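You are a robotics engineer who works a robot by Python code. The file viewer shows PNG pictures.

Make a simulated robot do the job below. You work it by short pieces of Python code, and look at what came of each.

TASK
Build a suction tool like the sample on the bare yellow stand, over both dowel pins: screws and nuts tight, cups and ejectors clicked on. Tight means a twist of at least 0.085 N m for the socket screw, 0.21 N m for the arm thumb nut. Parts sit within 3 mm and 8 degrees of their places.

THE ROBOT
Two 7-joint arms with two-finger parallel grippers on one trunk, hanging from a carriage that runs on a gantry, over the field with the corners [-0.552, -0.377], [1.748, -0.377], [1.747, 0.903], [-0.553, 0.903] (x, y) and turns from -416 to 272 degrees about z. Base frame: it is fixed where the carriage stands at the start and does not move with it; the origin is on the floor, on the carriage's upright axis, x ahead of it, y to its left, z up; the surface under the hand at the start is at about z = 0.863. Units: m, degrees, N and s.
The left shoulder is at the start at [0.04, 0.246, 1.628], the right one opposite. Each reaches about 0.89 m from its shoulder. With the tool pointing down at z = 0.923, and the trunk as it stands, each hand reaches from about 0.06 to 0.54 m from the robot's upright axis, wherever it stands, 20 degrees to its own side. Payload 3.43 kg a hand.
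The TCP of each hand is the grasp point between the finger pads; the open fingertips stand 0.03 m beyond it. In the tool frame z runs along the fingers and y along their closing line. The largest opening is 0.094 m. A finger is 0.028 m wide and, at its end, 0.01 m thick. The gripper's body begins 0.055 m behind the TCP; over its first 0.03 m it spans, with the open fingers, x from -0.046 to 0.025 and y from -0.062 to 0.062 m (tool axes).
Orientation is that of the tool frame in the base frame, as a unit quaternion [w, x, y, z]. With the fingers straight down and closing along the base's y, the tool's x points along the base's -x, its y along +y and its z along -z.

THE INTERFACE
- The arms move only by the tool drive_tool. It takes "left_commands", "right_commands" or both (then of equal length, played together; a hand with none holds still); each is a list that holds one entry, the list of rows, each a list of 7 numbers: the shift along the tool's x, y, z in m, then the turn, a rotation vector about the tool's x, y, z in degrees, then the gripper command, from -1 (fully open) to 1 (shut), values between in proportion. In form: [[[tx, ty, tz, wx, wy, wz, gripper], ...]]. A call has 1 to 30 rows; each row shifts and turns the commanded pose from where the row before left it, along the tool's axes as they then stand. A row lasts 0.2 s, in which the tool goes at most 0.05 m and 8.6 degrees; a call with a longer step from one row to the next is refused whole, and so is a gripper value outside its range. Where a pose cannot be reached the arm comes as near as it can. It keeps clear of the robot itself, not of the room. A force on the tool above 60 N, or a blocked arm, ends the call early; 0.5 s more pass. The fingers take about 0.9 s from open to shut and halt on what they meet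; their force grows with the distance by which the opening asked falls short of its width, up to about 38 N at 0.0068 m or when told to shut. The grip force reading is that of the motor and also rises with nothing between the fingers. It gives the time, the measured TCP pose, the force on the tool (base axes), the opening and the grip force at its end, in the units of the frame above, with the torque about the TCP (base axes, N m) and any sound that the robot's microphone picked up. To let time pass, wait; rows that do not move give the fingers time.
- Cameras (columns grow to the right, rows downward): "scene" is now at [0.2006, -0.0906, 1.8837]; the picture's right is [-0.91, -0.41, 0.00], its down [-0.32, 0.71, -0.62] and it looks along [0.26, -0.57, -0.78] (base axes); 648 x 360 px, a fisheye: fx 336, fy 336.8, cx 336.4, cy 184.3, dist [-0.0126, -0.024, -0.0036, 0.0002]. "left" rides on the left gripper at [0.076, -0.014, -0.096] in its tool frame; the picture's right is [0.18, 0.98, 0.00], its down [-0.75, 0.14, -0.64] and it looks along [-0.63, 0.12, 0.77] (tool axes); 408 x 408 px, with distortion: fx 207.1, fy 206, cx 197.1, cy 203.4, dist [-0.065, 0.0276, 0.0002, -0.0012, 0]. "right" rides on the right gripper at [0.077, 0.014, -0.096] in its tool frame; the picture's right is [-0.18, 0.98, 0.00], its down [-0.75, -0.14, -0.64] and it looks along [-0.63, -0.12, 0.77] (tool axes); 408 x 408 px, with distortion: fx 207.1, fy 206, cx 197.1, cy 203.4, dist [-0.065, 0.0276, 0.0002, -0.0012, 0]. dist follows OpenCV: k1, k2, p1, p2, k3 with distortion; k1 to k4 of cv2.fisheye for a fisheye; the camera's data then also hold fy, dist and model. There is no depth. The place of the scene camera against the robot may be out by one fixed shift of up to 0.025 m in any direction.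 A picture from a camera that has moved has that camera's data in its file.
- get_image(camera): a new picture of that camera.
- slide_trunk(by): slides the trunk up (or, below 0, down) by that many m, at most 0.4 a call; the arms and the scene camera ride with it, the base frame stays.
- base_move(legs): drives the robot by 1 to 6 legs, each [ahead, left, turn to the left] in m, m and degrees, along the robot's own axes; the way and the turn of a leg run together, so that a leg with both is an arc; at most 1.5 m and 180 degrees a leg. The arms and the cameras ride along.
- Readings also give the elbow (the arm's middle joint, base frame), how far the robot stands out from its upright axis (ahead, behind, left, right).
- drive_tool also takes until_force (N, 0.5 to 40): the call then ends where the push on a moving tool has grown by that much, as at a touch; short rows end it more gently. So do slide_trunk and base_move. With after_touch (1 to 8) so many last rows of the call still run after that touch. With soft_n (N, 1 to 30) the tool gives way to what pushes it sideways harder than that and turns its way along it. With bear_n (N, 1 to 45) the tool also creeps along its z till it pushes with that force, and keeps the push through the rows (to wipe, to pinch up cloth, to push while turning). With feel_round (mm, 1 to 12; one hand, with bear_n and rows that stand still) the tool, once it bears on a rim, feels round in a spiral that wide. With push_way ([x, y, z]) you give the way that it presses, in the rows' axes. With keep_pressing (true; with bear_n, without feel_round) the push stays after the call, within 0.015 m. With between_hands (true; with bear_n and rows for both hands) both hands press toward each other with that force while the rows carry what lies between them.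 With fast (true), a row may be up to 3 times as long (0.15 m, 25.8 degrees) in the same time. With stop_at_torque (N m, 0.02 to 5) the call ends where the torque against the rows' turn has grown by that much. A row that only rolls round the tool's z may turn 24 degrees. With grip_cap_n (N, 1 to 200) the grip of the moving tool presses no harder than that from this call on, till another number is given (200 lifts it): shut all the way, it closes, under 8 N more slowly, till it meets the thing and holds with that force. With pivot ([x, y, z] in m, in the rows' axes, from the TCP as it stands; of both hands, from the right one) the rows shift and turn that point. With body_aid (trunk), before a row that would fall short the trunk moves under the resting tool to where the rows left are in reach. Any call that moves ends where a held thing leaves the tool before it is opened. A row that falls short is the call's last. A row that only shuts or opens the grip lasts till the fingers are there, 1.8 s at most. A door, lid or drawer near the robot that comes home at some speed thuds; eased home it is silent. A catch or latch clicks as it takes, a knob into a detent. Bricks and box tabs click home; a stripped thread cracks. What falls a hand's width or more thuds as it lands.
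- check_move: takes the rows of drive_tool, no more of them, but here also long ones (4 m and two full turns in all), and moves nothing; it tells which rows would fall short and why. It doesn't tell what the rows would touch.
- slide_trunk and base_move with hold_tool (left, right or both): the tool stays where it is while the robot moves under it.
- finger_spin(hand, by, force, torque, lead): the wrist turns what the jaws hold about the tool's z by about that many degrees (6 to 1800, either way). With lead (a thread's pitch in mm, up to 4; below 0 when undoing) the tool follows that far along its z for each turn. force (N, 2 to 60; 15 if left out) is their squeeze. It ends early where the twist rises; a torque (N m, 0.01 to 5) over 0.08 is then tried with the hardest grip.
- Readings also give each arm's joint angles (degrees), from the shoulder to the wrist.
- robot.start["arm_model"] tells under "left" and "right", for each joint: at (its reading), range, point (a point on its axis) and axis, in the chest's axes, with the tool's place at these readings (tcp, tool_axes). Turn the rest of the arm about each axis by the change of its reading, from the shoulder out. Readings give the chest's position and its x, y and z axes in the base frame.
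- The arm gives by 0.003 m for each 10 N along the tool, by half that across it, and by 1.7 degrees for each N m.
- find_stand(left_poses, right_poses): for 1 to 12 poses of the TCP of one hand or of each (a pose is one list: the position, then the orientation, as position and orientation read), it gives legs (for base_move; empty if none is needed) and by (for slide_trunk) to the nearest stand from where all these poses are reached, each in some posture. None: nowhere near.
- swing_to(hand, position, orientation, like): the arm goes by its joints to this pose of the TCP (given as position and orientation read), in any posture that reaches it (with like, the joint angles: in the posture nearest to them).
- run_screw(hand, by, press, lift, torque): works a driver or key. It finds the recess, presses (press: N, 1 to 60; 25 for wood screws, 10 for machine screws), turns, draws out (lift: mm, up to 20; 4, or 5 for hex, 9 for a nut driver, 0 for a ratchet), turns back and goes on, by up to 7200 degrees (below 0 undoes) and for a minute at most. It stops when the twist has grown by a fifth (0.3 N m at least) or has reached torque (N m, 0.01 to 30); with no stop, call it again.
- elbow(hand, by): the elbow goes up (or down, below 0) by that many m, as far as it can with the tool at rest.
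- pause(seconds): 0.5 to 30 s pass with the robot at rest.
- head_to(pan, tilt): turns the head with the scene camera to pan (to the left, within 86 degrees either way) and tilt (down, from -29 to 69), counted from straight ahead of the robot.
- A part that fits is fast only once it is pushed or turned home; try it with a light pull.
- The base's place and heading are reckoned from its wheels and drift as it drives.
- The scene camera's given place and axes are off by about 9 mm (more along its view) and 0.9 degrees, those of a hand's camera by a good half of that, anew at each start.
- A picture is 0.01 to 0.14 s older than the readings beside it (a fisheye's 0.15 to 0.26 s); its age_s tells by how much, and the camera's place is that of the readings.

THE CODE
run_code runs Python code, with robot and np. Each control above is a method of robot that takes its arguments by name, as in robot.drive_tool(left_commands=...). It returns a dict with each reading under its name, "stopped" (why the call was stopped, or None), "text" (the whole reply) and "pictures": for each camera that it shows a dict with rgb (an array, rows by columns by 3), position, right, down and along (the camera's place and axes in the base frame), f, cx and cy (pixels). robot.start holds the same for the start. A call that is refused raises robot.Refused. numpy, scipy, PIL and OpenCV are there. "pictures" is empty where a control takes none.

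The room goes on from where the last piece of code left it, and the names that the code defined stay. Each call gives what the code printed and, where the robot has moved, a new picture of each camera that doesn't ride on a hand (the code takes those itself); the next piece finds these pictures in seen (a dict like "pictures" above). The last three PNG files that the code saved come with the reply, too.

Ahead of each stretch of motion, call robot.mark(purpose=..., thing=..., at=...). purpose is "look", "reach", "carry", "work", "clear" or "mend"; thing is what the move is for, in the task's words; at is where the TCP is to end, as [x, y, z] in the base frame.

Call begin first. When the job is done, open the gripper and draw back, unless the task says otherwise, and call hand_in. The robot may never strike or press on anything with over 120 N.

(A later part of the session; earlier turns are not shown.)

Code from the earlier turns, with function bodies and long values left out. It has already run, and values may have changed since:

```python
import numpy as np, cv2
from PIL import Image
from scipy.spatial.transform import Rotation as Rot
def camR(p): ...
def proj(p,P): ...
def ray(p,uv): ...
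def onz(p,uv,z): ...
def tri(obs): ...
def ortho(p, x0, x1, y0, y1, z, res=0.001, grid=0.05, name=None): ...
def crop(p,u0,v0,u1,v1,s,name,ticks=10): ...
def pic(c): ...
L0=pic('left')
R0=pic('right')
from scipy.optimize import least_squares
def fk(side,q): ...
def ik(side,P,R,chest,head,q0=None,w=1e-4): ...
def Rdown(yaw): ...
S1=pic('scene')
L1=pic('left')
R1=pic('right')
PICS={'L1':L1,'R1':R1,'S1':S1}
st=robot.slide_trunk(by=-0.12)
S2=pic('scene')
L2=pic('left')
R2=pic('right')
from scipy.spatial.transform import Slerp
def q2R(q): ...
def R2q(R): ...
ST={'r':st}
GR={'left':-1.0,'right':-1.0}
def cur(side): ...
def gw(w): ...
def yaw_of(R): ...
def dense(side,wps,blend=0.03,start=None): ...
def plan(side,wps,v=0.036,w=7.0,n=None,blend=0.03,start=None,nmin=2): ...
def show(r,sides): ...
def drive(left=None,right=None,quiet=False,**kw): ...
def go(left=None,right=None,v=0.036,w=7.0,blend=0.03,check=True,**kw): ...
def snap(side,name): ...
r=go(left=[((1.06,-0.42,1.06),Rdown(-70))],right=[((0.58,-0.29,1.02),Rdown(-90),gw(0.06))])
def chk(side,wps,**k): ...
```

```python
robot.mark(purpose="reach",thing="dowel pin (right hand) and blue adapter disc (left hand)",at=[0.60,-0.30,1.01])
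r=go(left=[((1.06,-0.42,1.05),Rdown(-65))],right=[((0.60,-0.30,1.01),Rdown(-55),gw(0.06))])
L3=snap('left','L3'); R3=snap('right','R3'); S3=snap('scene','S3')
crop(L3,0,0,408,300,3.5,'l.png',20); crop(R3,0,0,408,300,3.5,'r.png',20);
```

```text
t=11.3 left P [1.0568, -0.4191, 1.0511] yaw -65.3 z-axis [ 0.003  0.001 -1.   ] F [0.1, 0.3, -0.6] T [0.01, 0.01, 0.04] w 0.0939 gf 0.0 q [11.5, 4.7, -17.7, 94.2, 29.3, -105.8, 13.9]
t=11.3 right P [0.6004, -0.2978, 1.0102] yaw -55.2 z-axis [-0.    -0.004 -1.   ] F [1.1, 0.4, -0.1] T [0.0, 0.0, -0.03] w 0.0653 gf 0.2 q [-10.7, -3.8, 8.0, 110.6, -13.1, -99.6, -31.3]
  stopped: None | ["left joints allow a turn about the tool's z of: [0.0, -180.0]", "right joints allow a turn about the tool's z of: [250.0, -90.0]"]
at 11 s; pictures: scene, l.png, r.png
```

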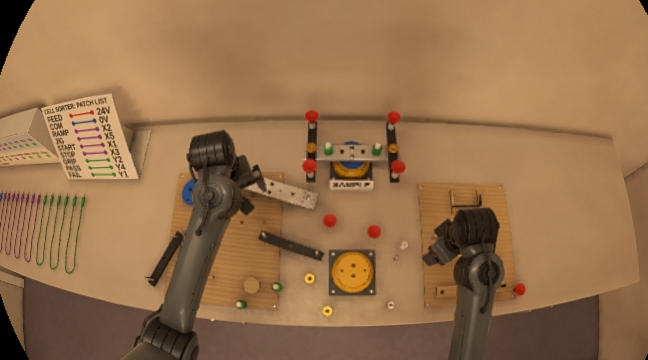

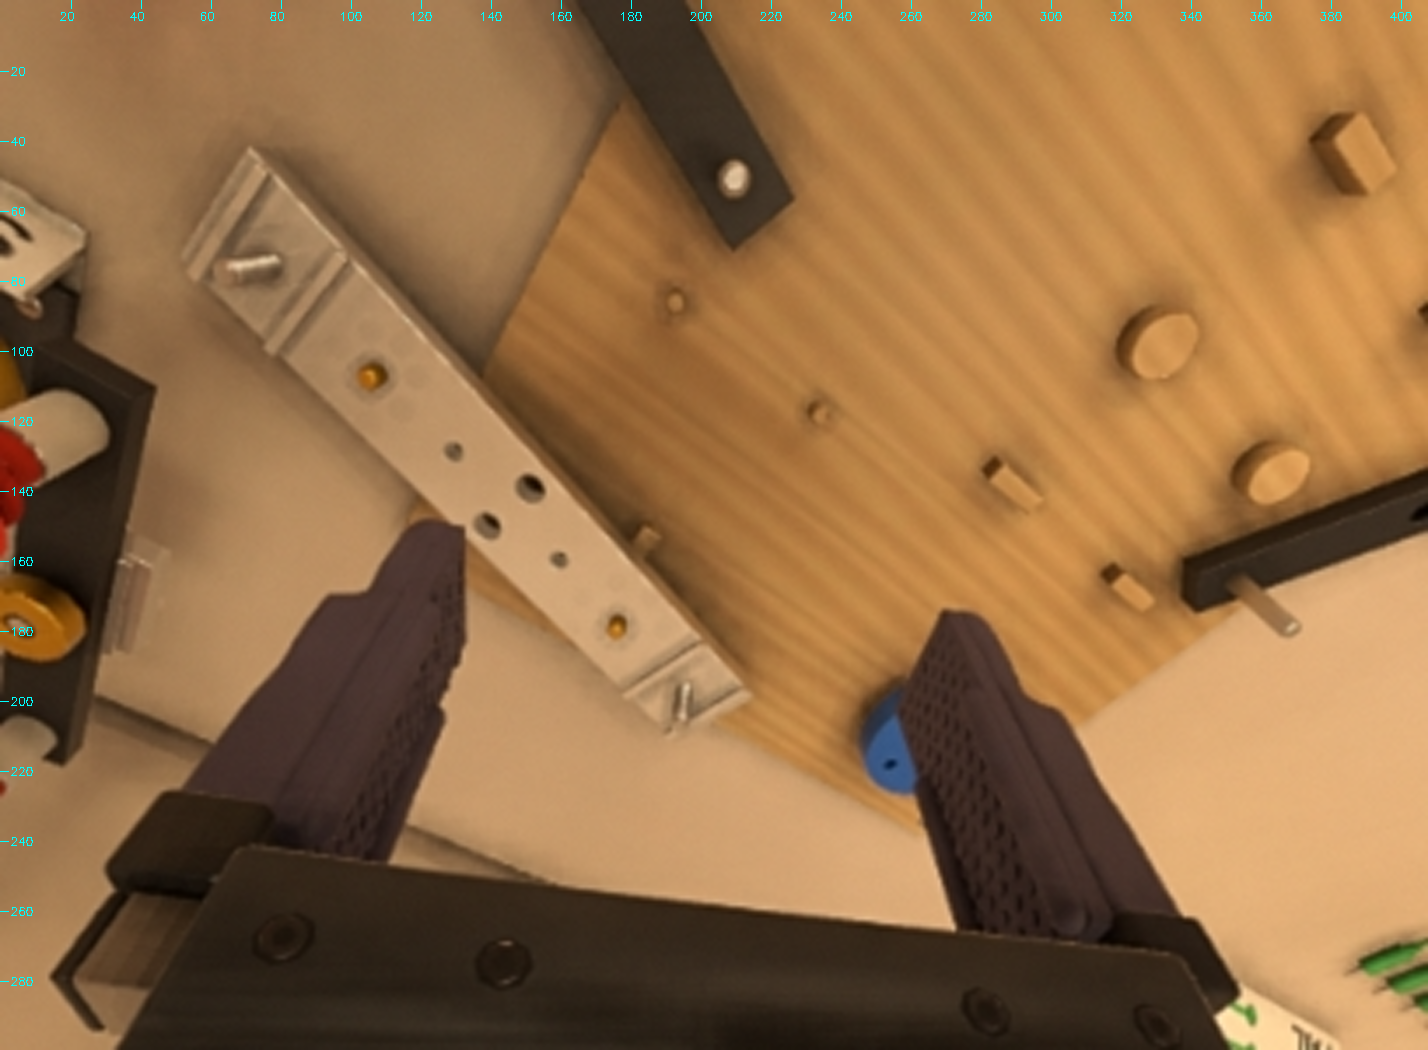

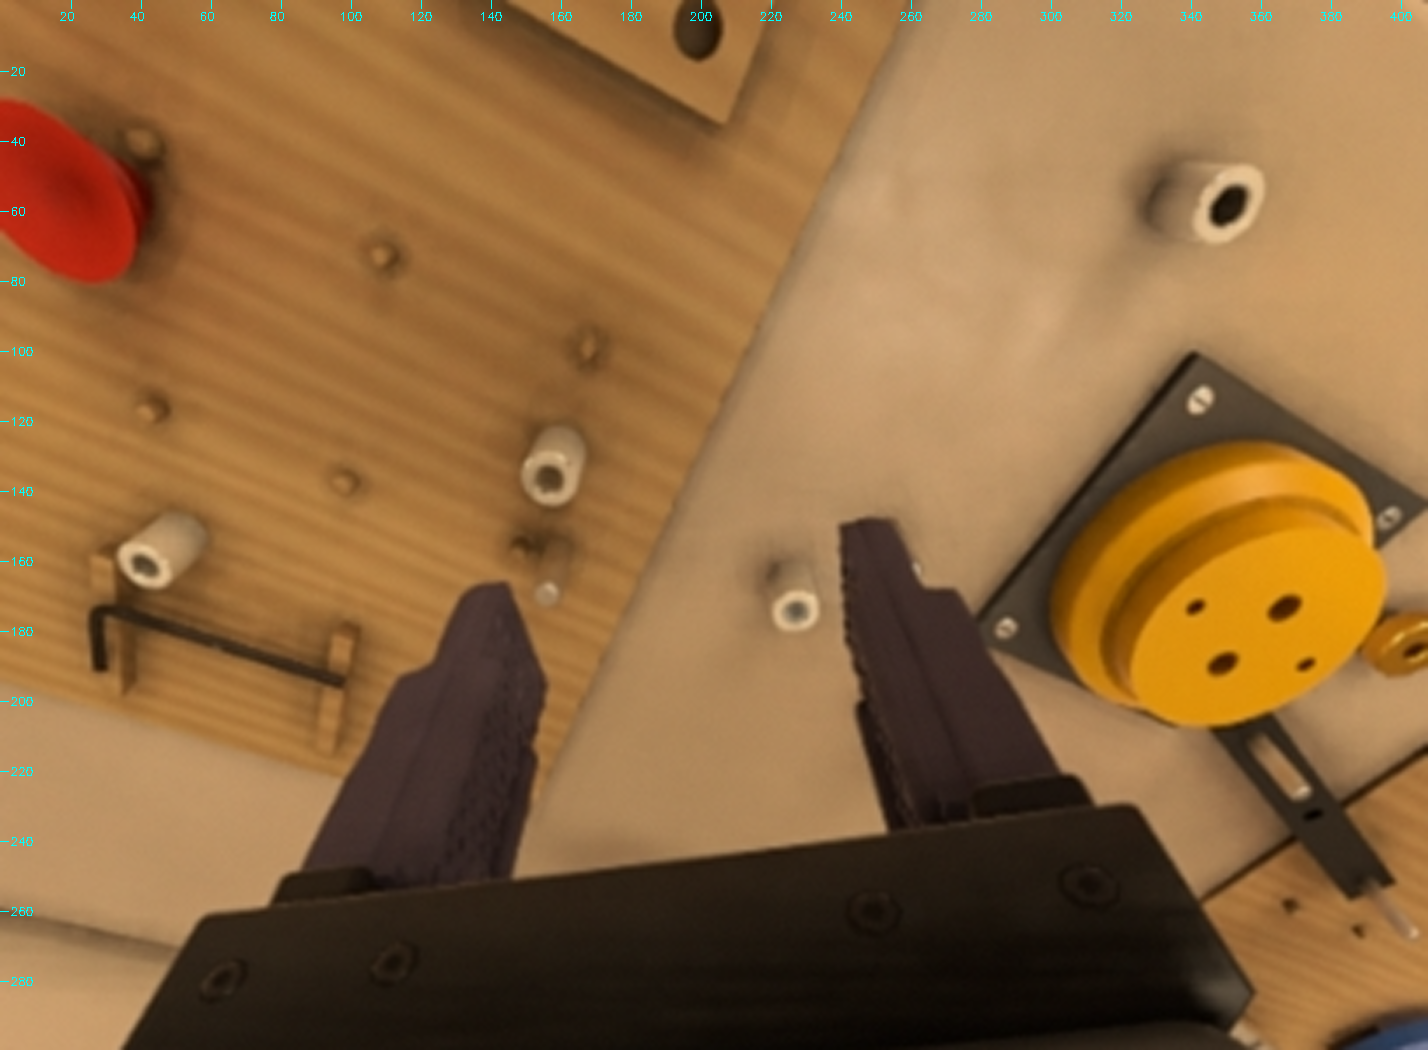

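```python
from scipy.ndimage import map_coordinates, gaussian_filter
def samp(p,uv):
    if 'fl' not in p: p['fl']=p['rgb'].astype(float)
    return np.stack([map_coordinates(p['fl'][...,k],[uv[:,1],uv[:,0]],order=3,mode='nearest',prefilter=False) for k in range(3)],-1)
def fitcirc(p,uv,z,r,band=None,arc=(0,360),it=3,fixr=False,sign=0,n=48,chan=None):
    c=onz(p,uv,z); px=np.linalg.norm(c-p['position'])/p['f']
    band=band or max(2.0*px,0.0012)
    for k in range(it):
        a=np.radians(np.linspace(arc[0],arc[1],n,endpoint=False)); rr=r+np.linspace(-band,band,33)
        rr=np.maximum(rr,1e-4)
        P=c+np.stack([np.outer(np.cos(a),rr),np.outer(np.sin(a),rr),np.zeros((n,33))],-1)
        I=samp(p,proj(p,P.reshape(-1,3))).reshape(n,33,3)
        D=np.gradient(I,axis=1)
        if chan is not None: g=D@np.array(chan,float)
        else: g=np.linalg.norm(D,axis=2) if sign==0 else sign*D.sum(2)/1.7
        j=np.clip(np.argmax(g[:,1:-1],1)+1,1,31); i=np.arange(n)
        y0,y1,y2=g[i,j-1],g[i,j],g[i,j+1]
        off=np.clip(0.5*(y0-y2)/(y0-2*y1+y2-1e-9),-1,1)
        re=r+(j+off-16)*band/16
        wgt=np.clip(y1/np.percentile(y1,70),0,1)*((j>1)&(j<31))
        E=c[:2]+np.c_[np.cos(a),np.sin(a)]*re[:,None]
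        f=lambda x:wgt*(np.linalg.norm(E-x[:2],axis=1)-(r if fixr else x[2]))/px
        s=least_squares(f,[c[0],c[1],r],loss='soft_l1',f_scale=0.25,x_scale=1e-3)
        c=np.array([s.x[0],s.x[1],z]); r=r if fixr else abs(s.x[2])
    return dict(c=c,r=r,uv=proj(p,c)[0],rms=np.sqrt(np.mean(s.fun**2)),p=p)
def tiles(fs,name,half=16,s=7,cols=7):
    out=[]
    for lab,f in fs:
        p=f['p']; u,v=f['uv']; u0,v0=int(u)-half,int(v)-half
        pad=cv2.copyMakeBorder(p['rgb'],80,80,80,80,cv2.BORDER_CONSTANT)
        im=np.ascontiguousarray(cv2.resize(pad[v0+80:v0+80+2*half,u0+80:u0+80+2*half],None,fx=s,fy=s,interpolation=cv2.INTER_CUBIC))
        a=np.linspace(0,2*np.pi,24,endpoint=False)
        q=proj(p,f['c']+f['r']*np.c_[np.cos(a),np.sin(a),0*a])
        for x,y in np.r_[q,[f['uv']]]: cv2.circle(im,(int(round((x-u0+.5)*s-.5)),int(round((y-v0+.5)*s-.5))),1,(0,255,255),-1)
        cv2.putText(im,lab,(2,12),0,0.45,(255,255,255),1); out.append(im)
    cols=min(cols,len(out))
    while len(out)%cols: out.append(np.zeros_like(out[0]))
    Image.fromarray(np.vstack([np.hstack(out[i:i+cols]) for i in range(0,len(out),cols)])).save(name)
OBS={}
def add(name,items,z,r,**k):
    fs=[]
    for pn,uv in items:
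        f=fitcirc(PICS[pn],uv,z,r,**k); OBS.setdefault(name,{})[pn]=f['uv']; fs.append((f"{name} {pn} {f['r']*2000:.1f}",f))
    return fs
fs=[]
fs+=add('sp_a',[('R1',(202.7,102.2)),('R2',(205.5,127.4)),('R3',(41,161.3))],0.885,0.004,sign=1)
fs+=add('sp_b',[('R1',(279.6,16.8)),('R3',(156.5,136))],0.885,0.004,sign=1)
fs+=add('sp_c',[('R1',(353,11)),('R3',(227,174))],0.88,0.004,sign=1)
fs+=add('pin2',[('R1',(289.2,46.5)),('R2',(337,49)),('R3',(155.7,168.7))],0.89,0.0033,sign=-1)
fs+=add('peg1',[('R1',(154,80)),('R2',(137,96))],0.865,0.0025,sign=-1)
fs+=add('peg2',[('R1',(191.7,70.3)),('R2',(190,83)),('R3',(42.3,117))],0.865,0.0025,sign=-1)
fs+=add('peg3',[('R1',(231.7,62)),('R2',(247,70.3)),('R3',(98,137.3))],0.865,0.0025,sign=-1)
fs+=add('bs1',[('R1',(288.7,137)),('R2',(316.8,168)),('L1',(77.5,83.5)),('L2',(41.3,98))],0.862,0.004,sign=-1)
fs+=add('bs0',[('R1',(158.5,161.3)),('R2',(148.5,196))],0.862,0.004,sign=-1)
fs+=add('bh1',[('L1',(291.6,110.8)),('L2',(318.3,132.4)),('L3',(151.2,138.8))],0.875,0.005,sign=1)
fs+=add('bh2',[('L1',(283.4,121.6)),('L2',(306.8,145.8)),('L3',(139,149.5))],0.875,0.005,sign=1)
fs+=add('bh3',[('L1',(276.2,109.7)),('L2',(298.8,131.3)),('L3',(129.4,128.6))],0.875,0.003,sign=1)
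fs+=add('bh4',[('L1',(298.4,122.6)),('L2',(325.8,147.4)),('L3',(159.5,159.4))],0.875,0.003,sign=1)
fs+=add('snutL',[('L1',(226.7,162)),('L2',(235.3,201))],0.945,0.012,chan=(-1,0,1))
fs+=add('scup',[('L1',(99.5,110)),('L2',(55.5,143)),('R1',(391,162))],0.99,0.017,chan=(-.5,1,.5))
fs+=add('cup900',[('L1',(220.7,43.8)),('L2',(229,46))],0.885,0.017,chan=(-.5,1,.5))
tiles(fs,'t.png')
```

```text
at 11 s; pictures: t.png
```

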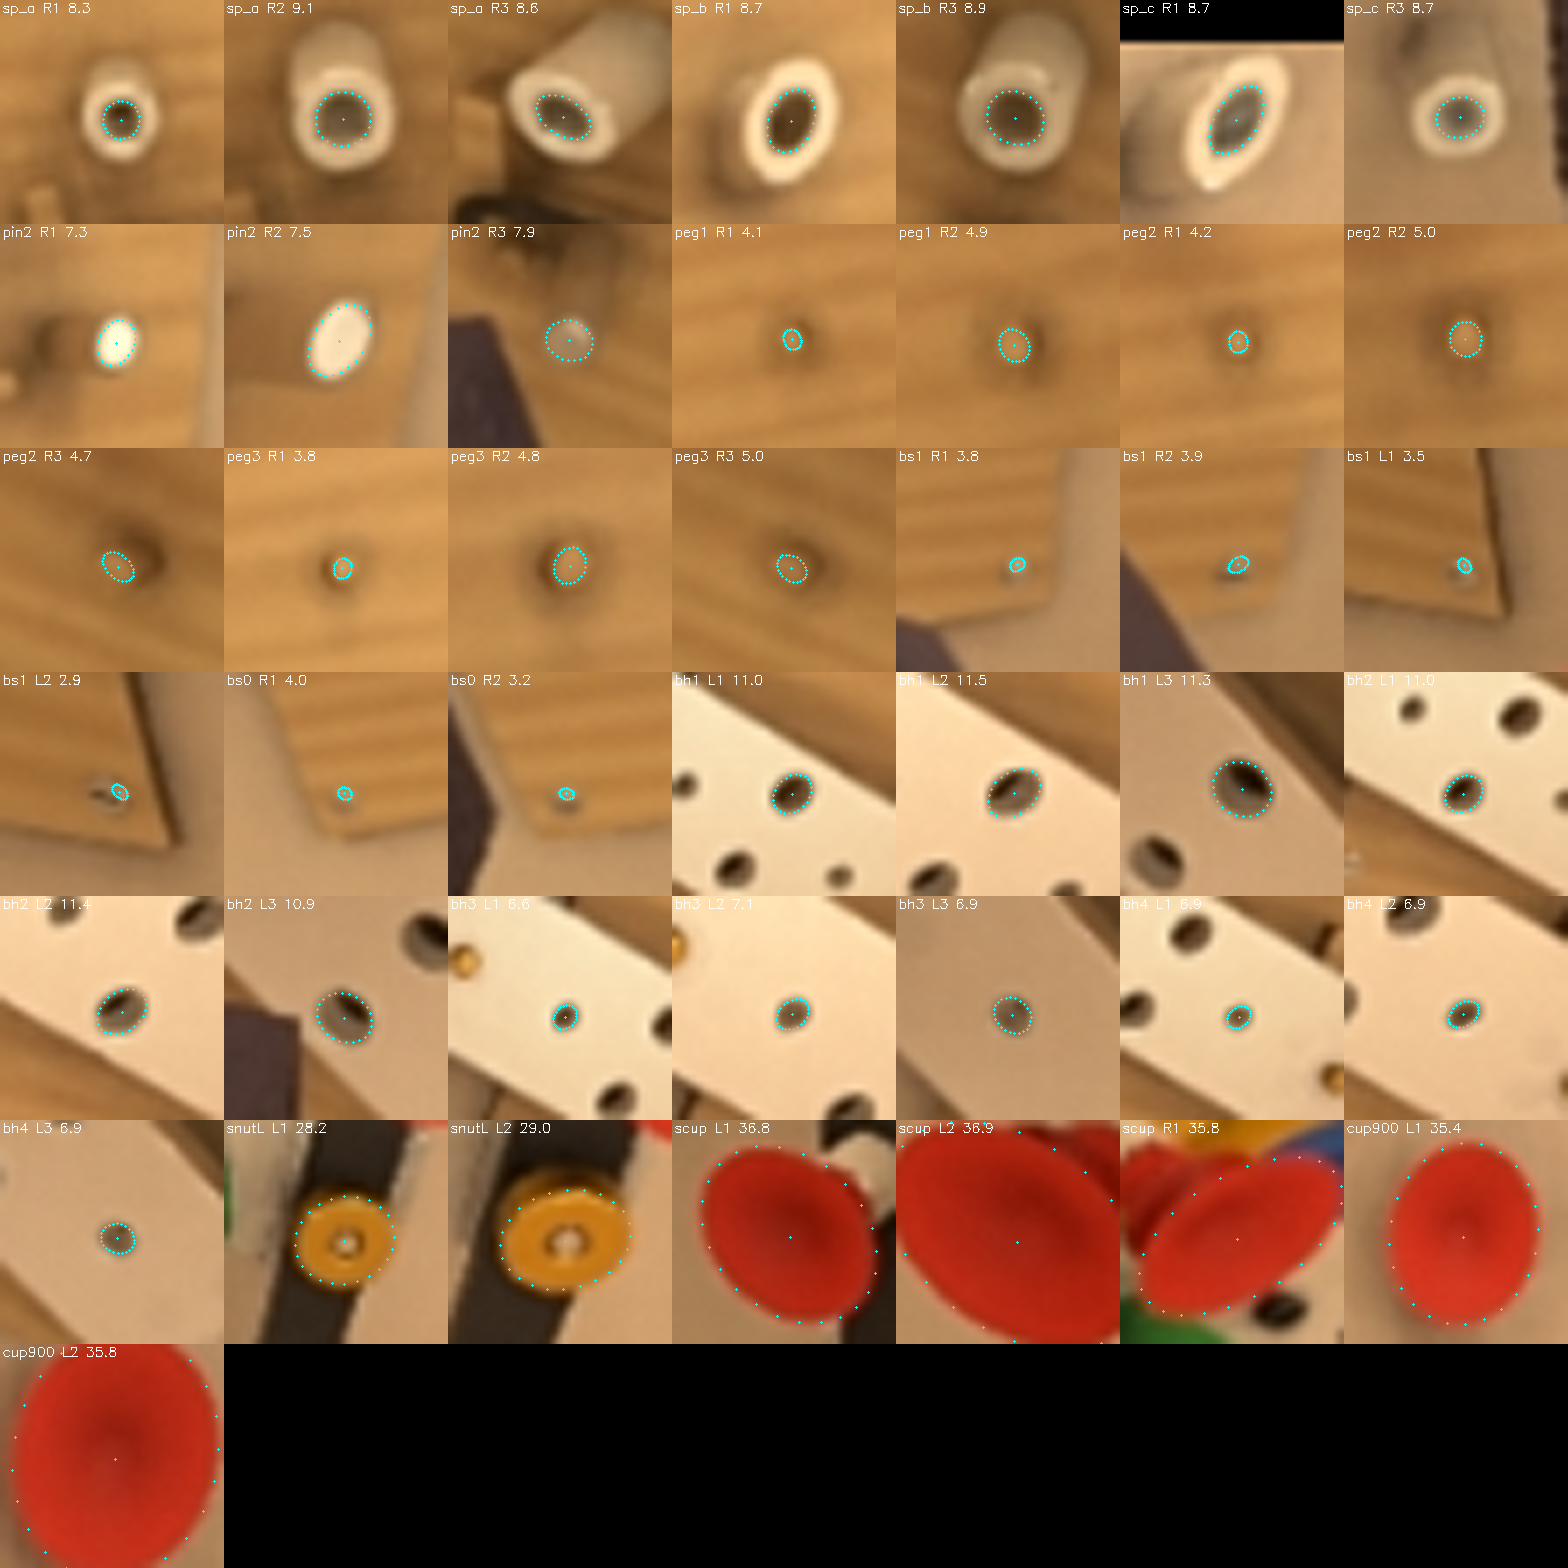

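```python
OBS['bs1']={'R1':np.array((288.7,137)),'R2':np.array((316.8,168)),'L1':np.array((77.5,83.5)),'L2':np.array((41.3,98))}
OBS.pop('bs0'); OBS['pin2']['R3']=np.array((155.7,168.8))
WT={'bs1':0.5}
MOUNT={}
for side,sg in (('left',-1),('right',1)):
    M=np.array([[-0.1845*sg,0.9828,0],[-0.7534,-0.1414*sg,-0.6421],[-0.6311,-0.1185*sg,0.7666]])
    U,_,Vt=np.linalg.svd(M); MOUNT[side]=(np.array([0.0765,0.0143*sg,-0.0962]),U@Vt)   # place and axes in the tool frame
CAL={'left':np.zeros(6),'right':np.zeros(6),'scene':np.zeros(6)}
PN={}; PTS={}; TOOLOBS=[]
def nom(p):
    if 'nom' not in p:
        U,_,Vt=np.linalg.svd(camR(p)); p['nom']=(p['position'].copy(),U@Vt)
    return p['nom']
def corrected(p,cal,noise=np.zeros(6)):
    t,R=nom(p)
    R1=R@Rot.from_rotvec(noise[3:]).as_matrix().T; t1=t+noise[:3]
    R2=Rot.from_rotvec(cal[3:]).as_matrix()@R1; t2=t1+R1.T@cal[:3]
    q={k:p[k] for k in ('f','fy','cx','cy','dist','model')}
    q.update(position=t2,right=R2[0],down=R2[1],along=R2[2]); return q,(t1,R1)
def toolcam(side,cal=None):
    p=dict(PICS['L1' if side=='left' else 'R1']); p['nom']=MOUNT[side]
    return corrected(p,CAL[side] if cal is None else cal)[0]
def apply(n):
    p=PICS[n]; q,(t1,R1)=corrected(p,CAL[p['side']],PN.get(n,np.zeros(6))); p.update(q)
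    if p['side']!='scene':
        mt,mR=MOUNT[p['side']]; p['TR']=R1.T@mR; p['TP']=t1-p['TR']@mt
def snap(side,name):
    p=pic(side); p['side']=side
    if side!='scene': p['tcp'],p['R']=cur(side); p['w']=ST['r'][side+'_grip_width']
    PICS[name]=p; apply(name); return p
for n in ('S1','S2'): PICS[n]['side']='scene'
from scipy.sparse import lil_matrix
PRI={}
def BA(verbose=True,sig=0.25):
    pts=[k for k,v in OBS.items() if len(v)>=2]
    pics=sorted({n for k in pts for n in OBS[k]})
    sides=['left','right','scene']
    x0=np.r_[np.concatenate([CAL[s] for s in sides]),np.concatenate([PN.get(n,np.zeros(6)) for n in pics]),np.concatenate([tri([(PICS[n],uv) for n,uv in OBS[k].items()])[0] for k in pts])]
    o1=18; o2=18+6*len(pics)
    by={n:[(i,OBS[k][n],WT.get(k,1)) for i,k in enumerate(pts) if n in OBS[k]] for n in pics}
    def f(x):
        X=x[o2:].reshape(-1,3); res=[]
        for j,n in enumerate(pics):
            p=PICS[n]; si=sides.index(p['side']); nz=x[o1+6*j:o1+6*j+6]
            q,_=corrected(p,x[6*si:6*si+6],nz)
            res.append(((proj(q,X[[b[0] for b in by[n]]])-np.array([b[1] for b in by[n]]))*np.array([b[2] for b in by[n]])[:,None]).ravel()/sig)
            res.append(nz/np.array([0.0006]*3+[0.0012]*3))
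        for si,s in enumerate(sides): res.append(x[6*si:6*si+6]/np.array([0.02 if s=='scene' else 0.0035]*3+[0.012 if s=='scene' else 0.006]*3))
        for side,Pt,uv,sg in TOOLOBS:
            si=sides.index(side); res.append((proj(toolcam(side,x[6*si:6*si+6]),Pt)[0]-uv)/sg)
        for k,(ax,val,sg) in PRI.items():
            if k in pts: res.append([(X[pts.index(k),ax]-val)/sg])
        return np.concatenate(res)
    s=least_squares(f,x0,x_scale=1e-3,loss='soft_l1',f_scale=1.5,max_nfev=40)
    x=s.x; cov=np.linalg.inv(s.jac.T@s.jac); sd=np.sqrt(np.diag(cov))
    for si,sn in enumerate(sides):
        CAL[sn]=x[6*si:6*si+6]
        if verbose: print(sn,np.round(CAL[sn][:3]*1000,1),np.round(np.degrees(CAL[sn][3:]),2),'+-',np.round(sd[6*si:6*si+3]*1000,1),np.round(np.degrees(sd[6*si+3:6*si+6]),2))
    for j,n in enumerate(pics): PN[n]=x[o1+6*j:o1+6*j+6]
    for n in PICS: apply(n)
    for i,k in enumerate(pts):
        PTS[k]=x[o2+3*i:o2+3*i+3]
        if verbose is True or (verbose and k in verbose): print(k,PTS[k],np.round(sd[o2+3*i:o2+3*i+3]*1000,1),{n:round(float(np.linalg.norm(proj(PICS[n],PTS[k])[0]-uv)),2) for n,uv in OBS[k].items()})
    if verbose: print({n:np.round(PN[n][:3]*1000,1).tolist() for n in pics[-8:]})
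BA()
for n in ('L3','R3'): print(n,PICS[n]['TP'],PICS[n]['tcp'],yaw_of(PICS[n]['TR']))
def fingers(p,side,w,name,box,s=8):
    im=crop(p,*box,s,None); tc=toolcam(side)
    for sy in (-1,1):
        for (a,b) in [((-.014,0,.03),(.014,0,.03)),((.014,0,.03),(.014,0,-.03)),((-.014,0,.03),(-.014,0,-.03)),((.014,0,.03),(.014,.01,.03))]:
            A=np.array(a)*[1,sy,1]+[0,sy*w/2,0]; B=np.array(b)*[1,sy,1]+[0,sy*w/2,0]
            for x,y in proj(tc,np.linspace(A,B,12)): cv2.circle(im,(int((x-box[0]+.5)*s),int((y-box[1]+.5)*s)),1,(0,255,255),-1)
    Image.fromarray(im).save(name)
fingers(R2,'right',0.094,'r.png',(100,130,300,240)); fingers(R3,'right',0.06,'r3.png',(100,130,300,240)); fingers(L3,'left',0.094,'l.png',(100,130,300,240))
```

```text
left [-1.6 -2.1 -0.3] [-0.21  0.19  0.28] +- [2.7 2.7 3. ] [0.24 0.31 0.24]
right [ 0.9 -0.4 -1.8] [-0.23 -0.02 -0.14] +- [2.  2.3 2.8] [0.23 0.27 0.24]
scene [ 0. -0.  0.] [-0. -0.  0.] +- [20. 20. 20.] [0.69 0.69 0.69]
sp_a [ 0.447  -0.4068  0.8895] [1.9 2.4 3.9] {'R1': 0.07, 'R2': 0.09, 'R3': 0.04}
sp_b [ 0.5651 -0.3225  0.889 ] [2.1 2.  3.9] {'R1': 0.09, 'R3': 0.07}
sp_c [ 0.6606 -0.3362  0.8835] [2.8 2.2 4.1] {'R1': 0.16, 'R3': 0.16}
pin2 [ 0.5761 -0.356   0.8983] [2.3 2.1 3.7] {'R1': 0.2, 'R2': 0.1, 'R3': 0.05}
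peg1 [ 0.3768 -0.3617  0.8713] [2.4 2.1 6.5] {'R1': 0.01, 'R2': 0.01}
peg2 [ 0.4384 -0.3613  0.8704] [1.8 2.1 4. ] {'R1': 0.26, 'R2': 0.12, 'R3': 0.05}
peg3 [ 0.5004 -0.3616  0.8689] [2.  2.1 3.9] {'R1': 0.29, 'R2': 0.07, 'R3': 0.29}
bs1 [ 0.5972 -0.5065  0.8617] [2.4 2.9 3.9] {'R1': 0.26, 'R2': 0.13, 'L1': 0.12, 'L2': 0.05}
bh1 [ 1.023  -0.4799  0.88  ] [3.  3.2 4.1] {'L1': 0.02, 'L2': 0.05, 'L3': 0.03}
bh2 [ 1.0164 -0.5039  0.8794] [3.  3.3 4.1] {'L1': 0.01, 'L2': 0.02, 'L3': 0.02}
bh3 [ 0.9928 -0.4846  0.8772] [2.9 3.2 4. ] {'L1': 0.14, 'L2': 0.07, 'L3': 0.05}
bh4 [ 1.0467 -0.4993  0.8815] [3.1 3.4 4.2] {'L1': 0.09, 'L2': 0.15, 'L3': 0.11}
snutL [ 0.9048 -0.5765  0.9578] [3.2 3.5 4.3] {'L1': 0.02, 'L2': 0.01}
scup [ 0.6896 -0.5054  0.9978] [2.6 2.6 3.2] {'L1': 0.1, 'L2': 0.06, 'R1': 0.01}
cup900 [ 0.8559 -0.3999  0.8878] [ 3.   2.6 18.9] {'L1': 0.01, 'L2': 0.01}
{'L1': [-0.2, 0.0, 0.1], 'L2': [0.2, 0.1, -0.3], 'L3': [0.0, -0.1, 0.1], 'R1': [-0.3, -0.1, 0.1], 'R2': [0.5, 0.0, 0.3], 'R3': [-0.1, 0.0, -0.3]}
L3 [ 1.058  -0.4188  1.0501] [ 1.0568 -0.4191  1.0511] -65.28780212062068
R3 [ 0.6016 -0.2987  1.0093] [ 0.6004 -0.2978  1.0102] -55.10982562049659
at 11 s; pictures: r.png, r3.png, l.png
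```

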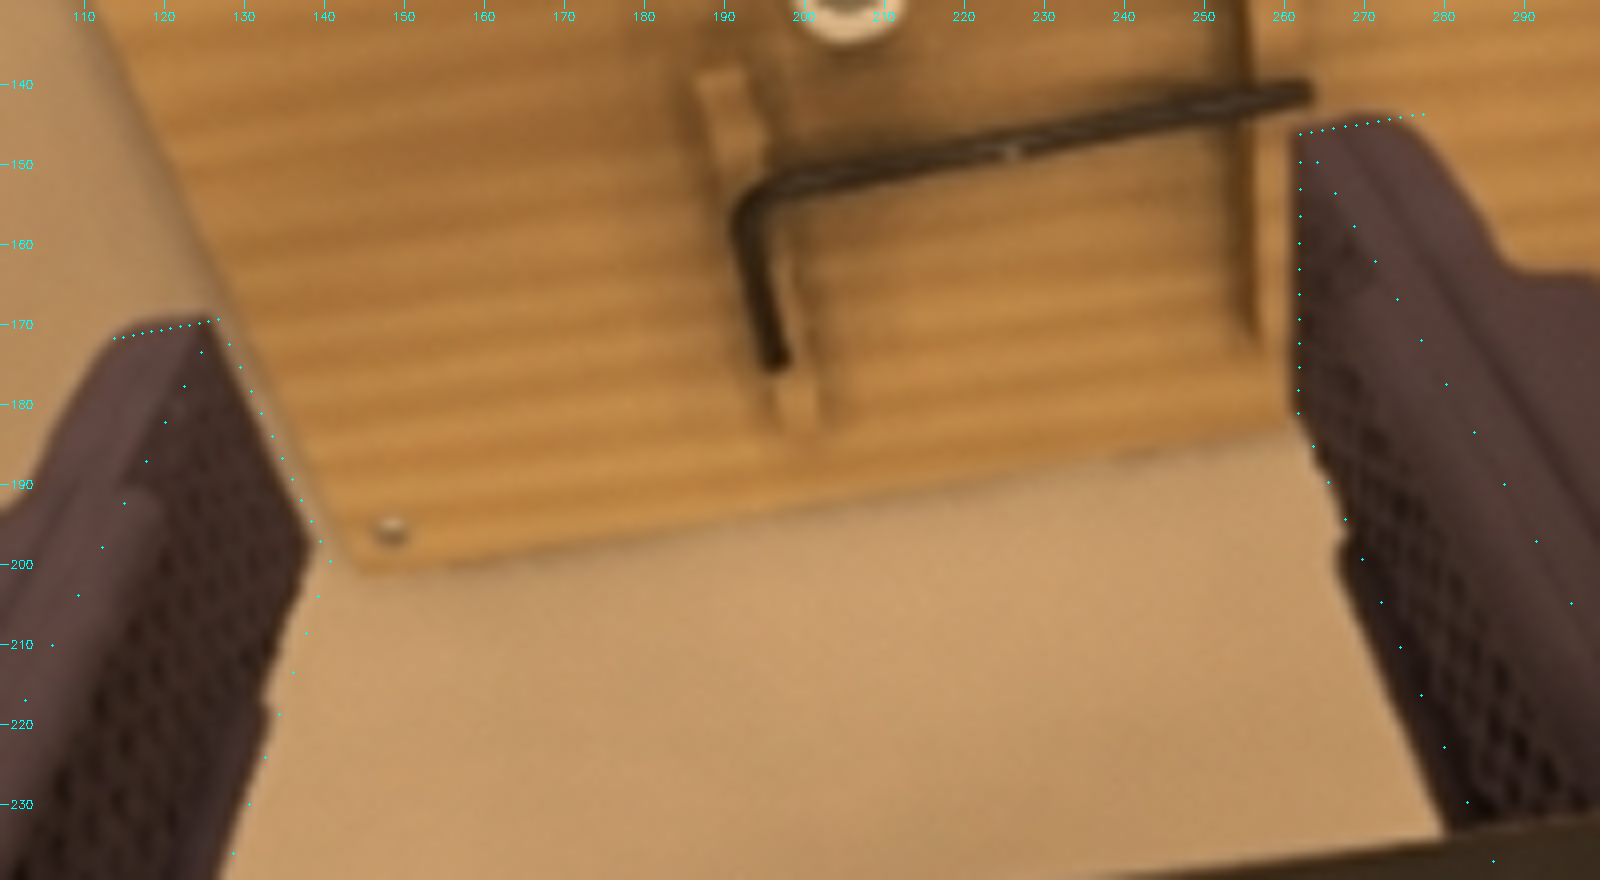

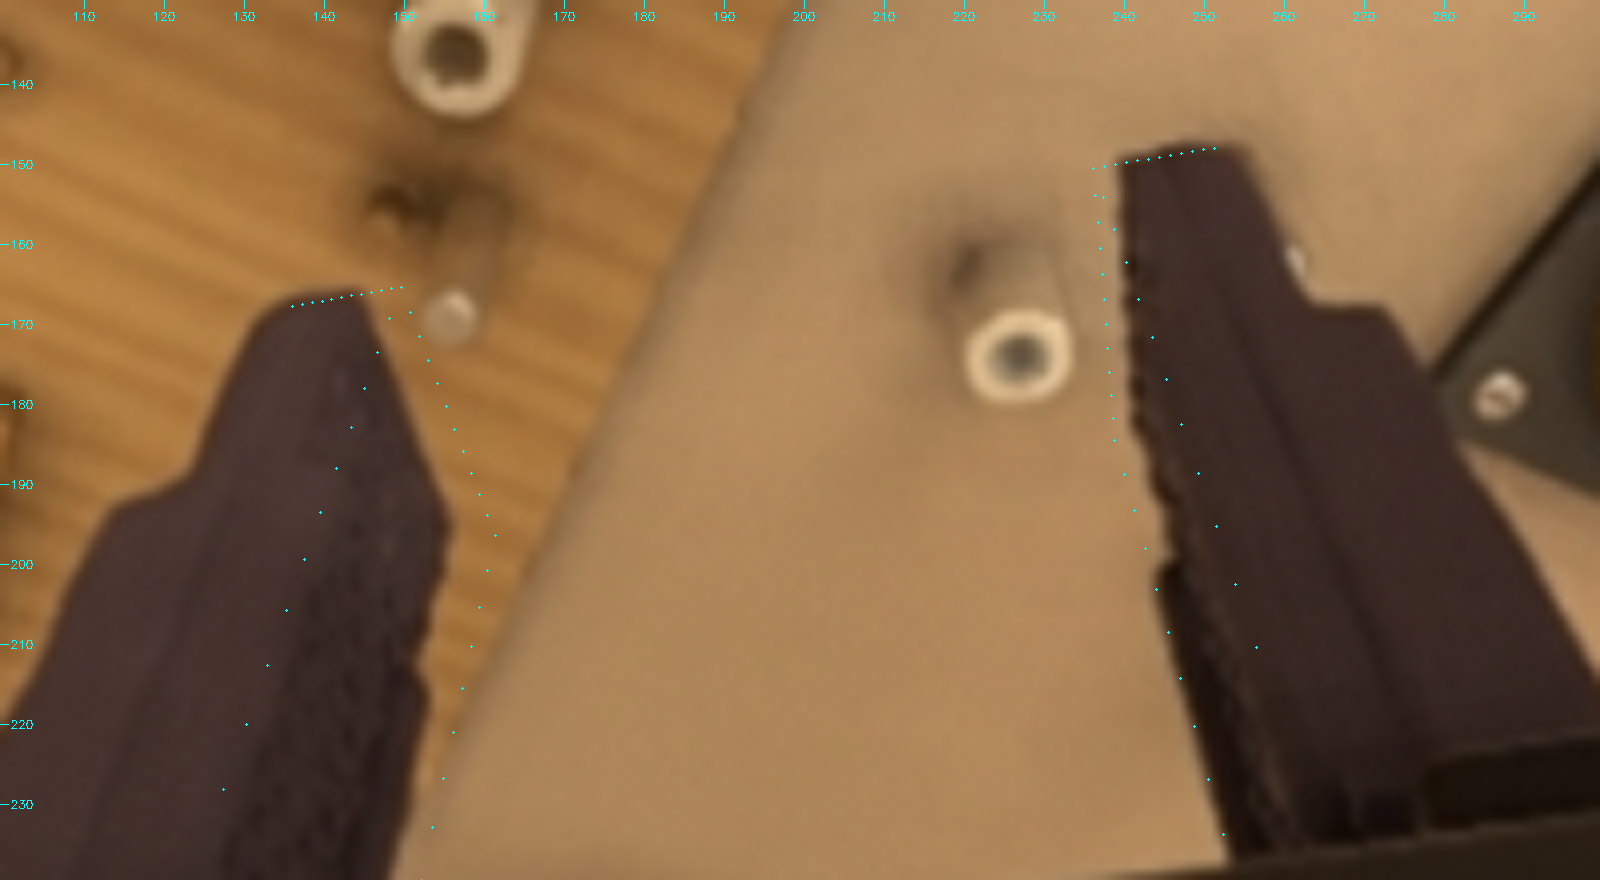

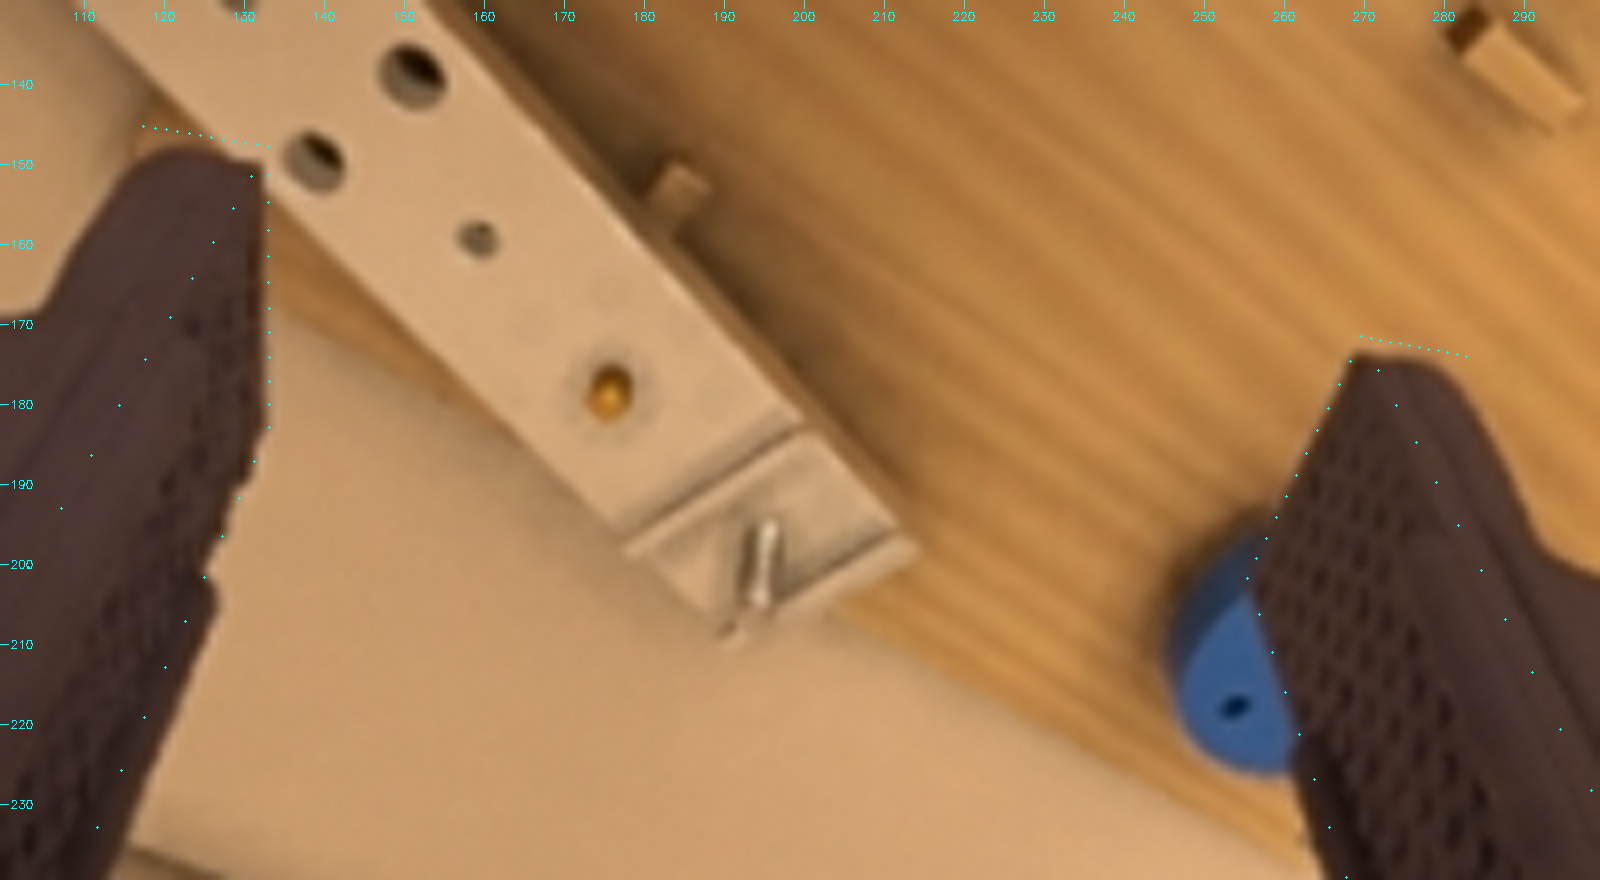

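```python
TOOLOBS[:]=[('right',(0.014,-0.047,0.03),np.array((125.8,169.5)),0.7),('right',(-0.014,-0.047,0.03),np.array((138.3,197.5)),1.0),('right',(0.014,0.047,0.03),np.array((261.0,146.0)),0.7),('right',(-0.014,0.047,0.03),np.array((261.0,180)),1.2),
('right',(0.014,-0.03265,0.03),np.array((144.3,166.0)),0.7),('right',(-0.014,-0.03265,0.03),np.array((155.8,194.5)),1.0),('right',(0.014,0.03265,0.03),np.array((239.2,149.2)),0.7),
('left',(0.014,-0.047,0.03),np.array((132.3,150.2)),0.7),('left',(-0.014,-0.047,0.03),np.array((132.5,184)),1.2),('left',(0.014,0.047,0.03),np.array((268.4,173.8)),0.7),('left',(-0.014,0.047,0.03),np.array((255.8,202)),1.0)]
BA(verbose=['pin2','sp_c','bs1'])
print('pin1',onz(R3,(259.5,163),0.892),'disc',onz(L1,(390.5,131),0.876),onz(L1,(407,121),0.876),onz(L1,(377.3,141),0.876))
robot.mark(purpose="reach",thing="dowel pin (right hand) and blue adapter disc (left hand)",at=[0.68,-0.30,0.955])
p1=onz(R3,(259.5,163),0.892); d=onz(L1,(390.5,131),0.876)
r=go(left=[((d[0]-0.01,d[1]+0.005,0.96),Rdown(-30))],right=[((0.63,-0.30,0.965),Rdown(-65),gw(0.035)),((p1[0],p1[1],0.955),Rdown(-110),gw(0.03))])
L4=snap('left','L4'); R4=snap('right','R4'); S4=snap('scene','S4')
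crop(L4,0,0,408,300,3.5,'l.png',20); crop(R4,0,0,408,300,3.5,'r.png',20);
```

```text
left [-1.  -3.5 -0.9] [-0.11  0.19  0.37] +- [0.9 0.7 0.9] [0.22 0.29 0.14]
right [ 1.7 -0.1 -1.5] [-0.26 -0.11  0.  ] +- [0.7 0.6 0.8] [0.22 0.26 0.14]
scene [-0.  0. -0.] [-0.  0. -0.] +- [20. 20. 20.] [0.69 0.69 0.69]
sp_c [ 0.6615 -0.336   0.8831] [1.2 1.  2.1] {'R1': 0.18, 'R3': 0.18}
pin2 [ 0.577  -0.3561  0.898 ] [0.8 0.9 1.6] {'R1': 0.17, 'R2': 0.09, 'R3': 0.04}
bs1 [ 0.5979 -0.5058  0.8626] [1.2 1.5 2.2] {'R1': 0.3, 'R2': 0.15, 'L1': 0.16, 'L2': 0.06}
{'L1': [-0.2, 0.0, 0.1], 'L2': [0.1, -0.1, -0.1], 'L3': [0.0, -0.2, 0.1], 'R1': [-0.2, -0.0, 0.0], 'R2': [0.6, 0.1, 0.2], 'R3': [-0.3, 0.1, -0.4]}
pin1 [ 0.685  -0.3023  0.892 ] disc [ 1.2569 -0.4773  0.876 ] [ 1.2745 -0.4527  0.876 ] [ 1.245  -0.5026  0.876 ]
t=13.6 left P [1.2494, -0.4725, 0.9576] yaw -29.8 z-axis [-0.003  0.003 -1.   ] F [0.3, 0.9, 0.6] T [-0.02, -0.01, 0.0] w 0.0939 gf 0.1 q [23.3, 2.7, 13.6, 62.1, 31.6, -84.7, 16.2]
t=13.6 right P [0.6854, -0.3035, 0.9539] yaw -109.8 z-axis [-0.001  0.002 -1.   ] F [0.0, -0.3, 0.4] T [-0.01, 0.02, 0.02] w 0.0311 gf 0.0 q [-8.8, 2.7, -14.8, 100.2, 14.7, -91.2, 19.2]
  stopped: None | ["left joints allow a turn about the tool's z of: [360.0, -270.0]", "right joints allow a turn about the tool's z of: [210.0, -270.0]"]
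at 14 s; pictures: scene, l.png, r.png
```

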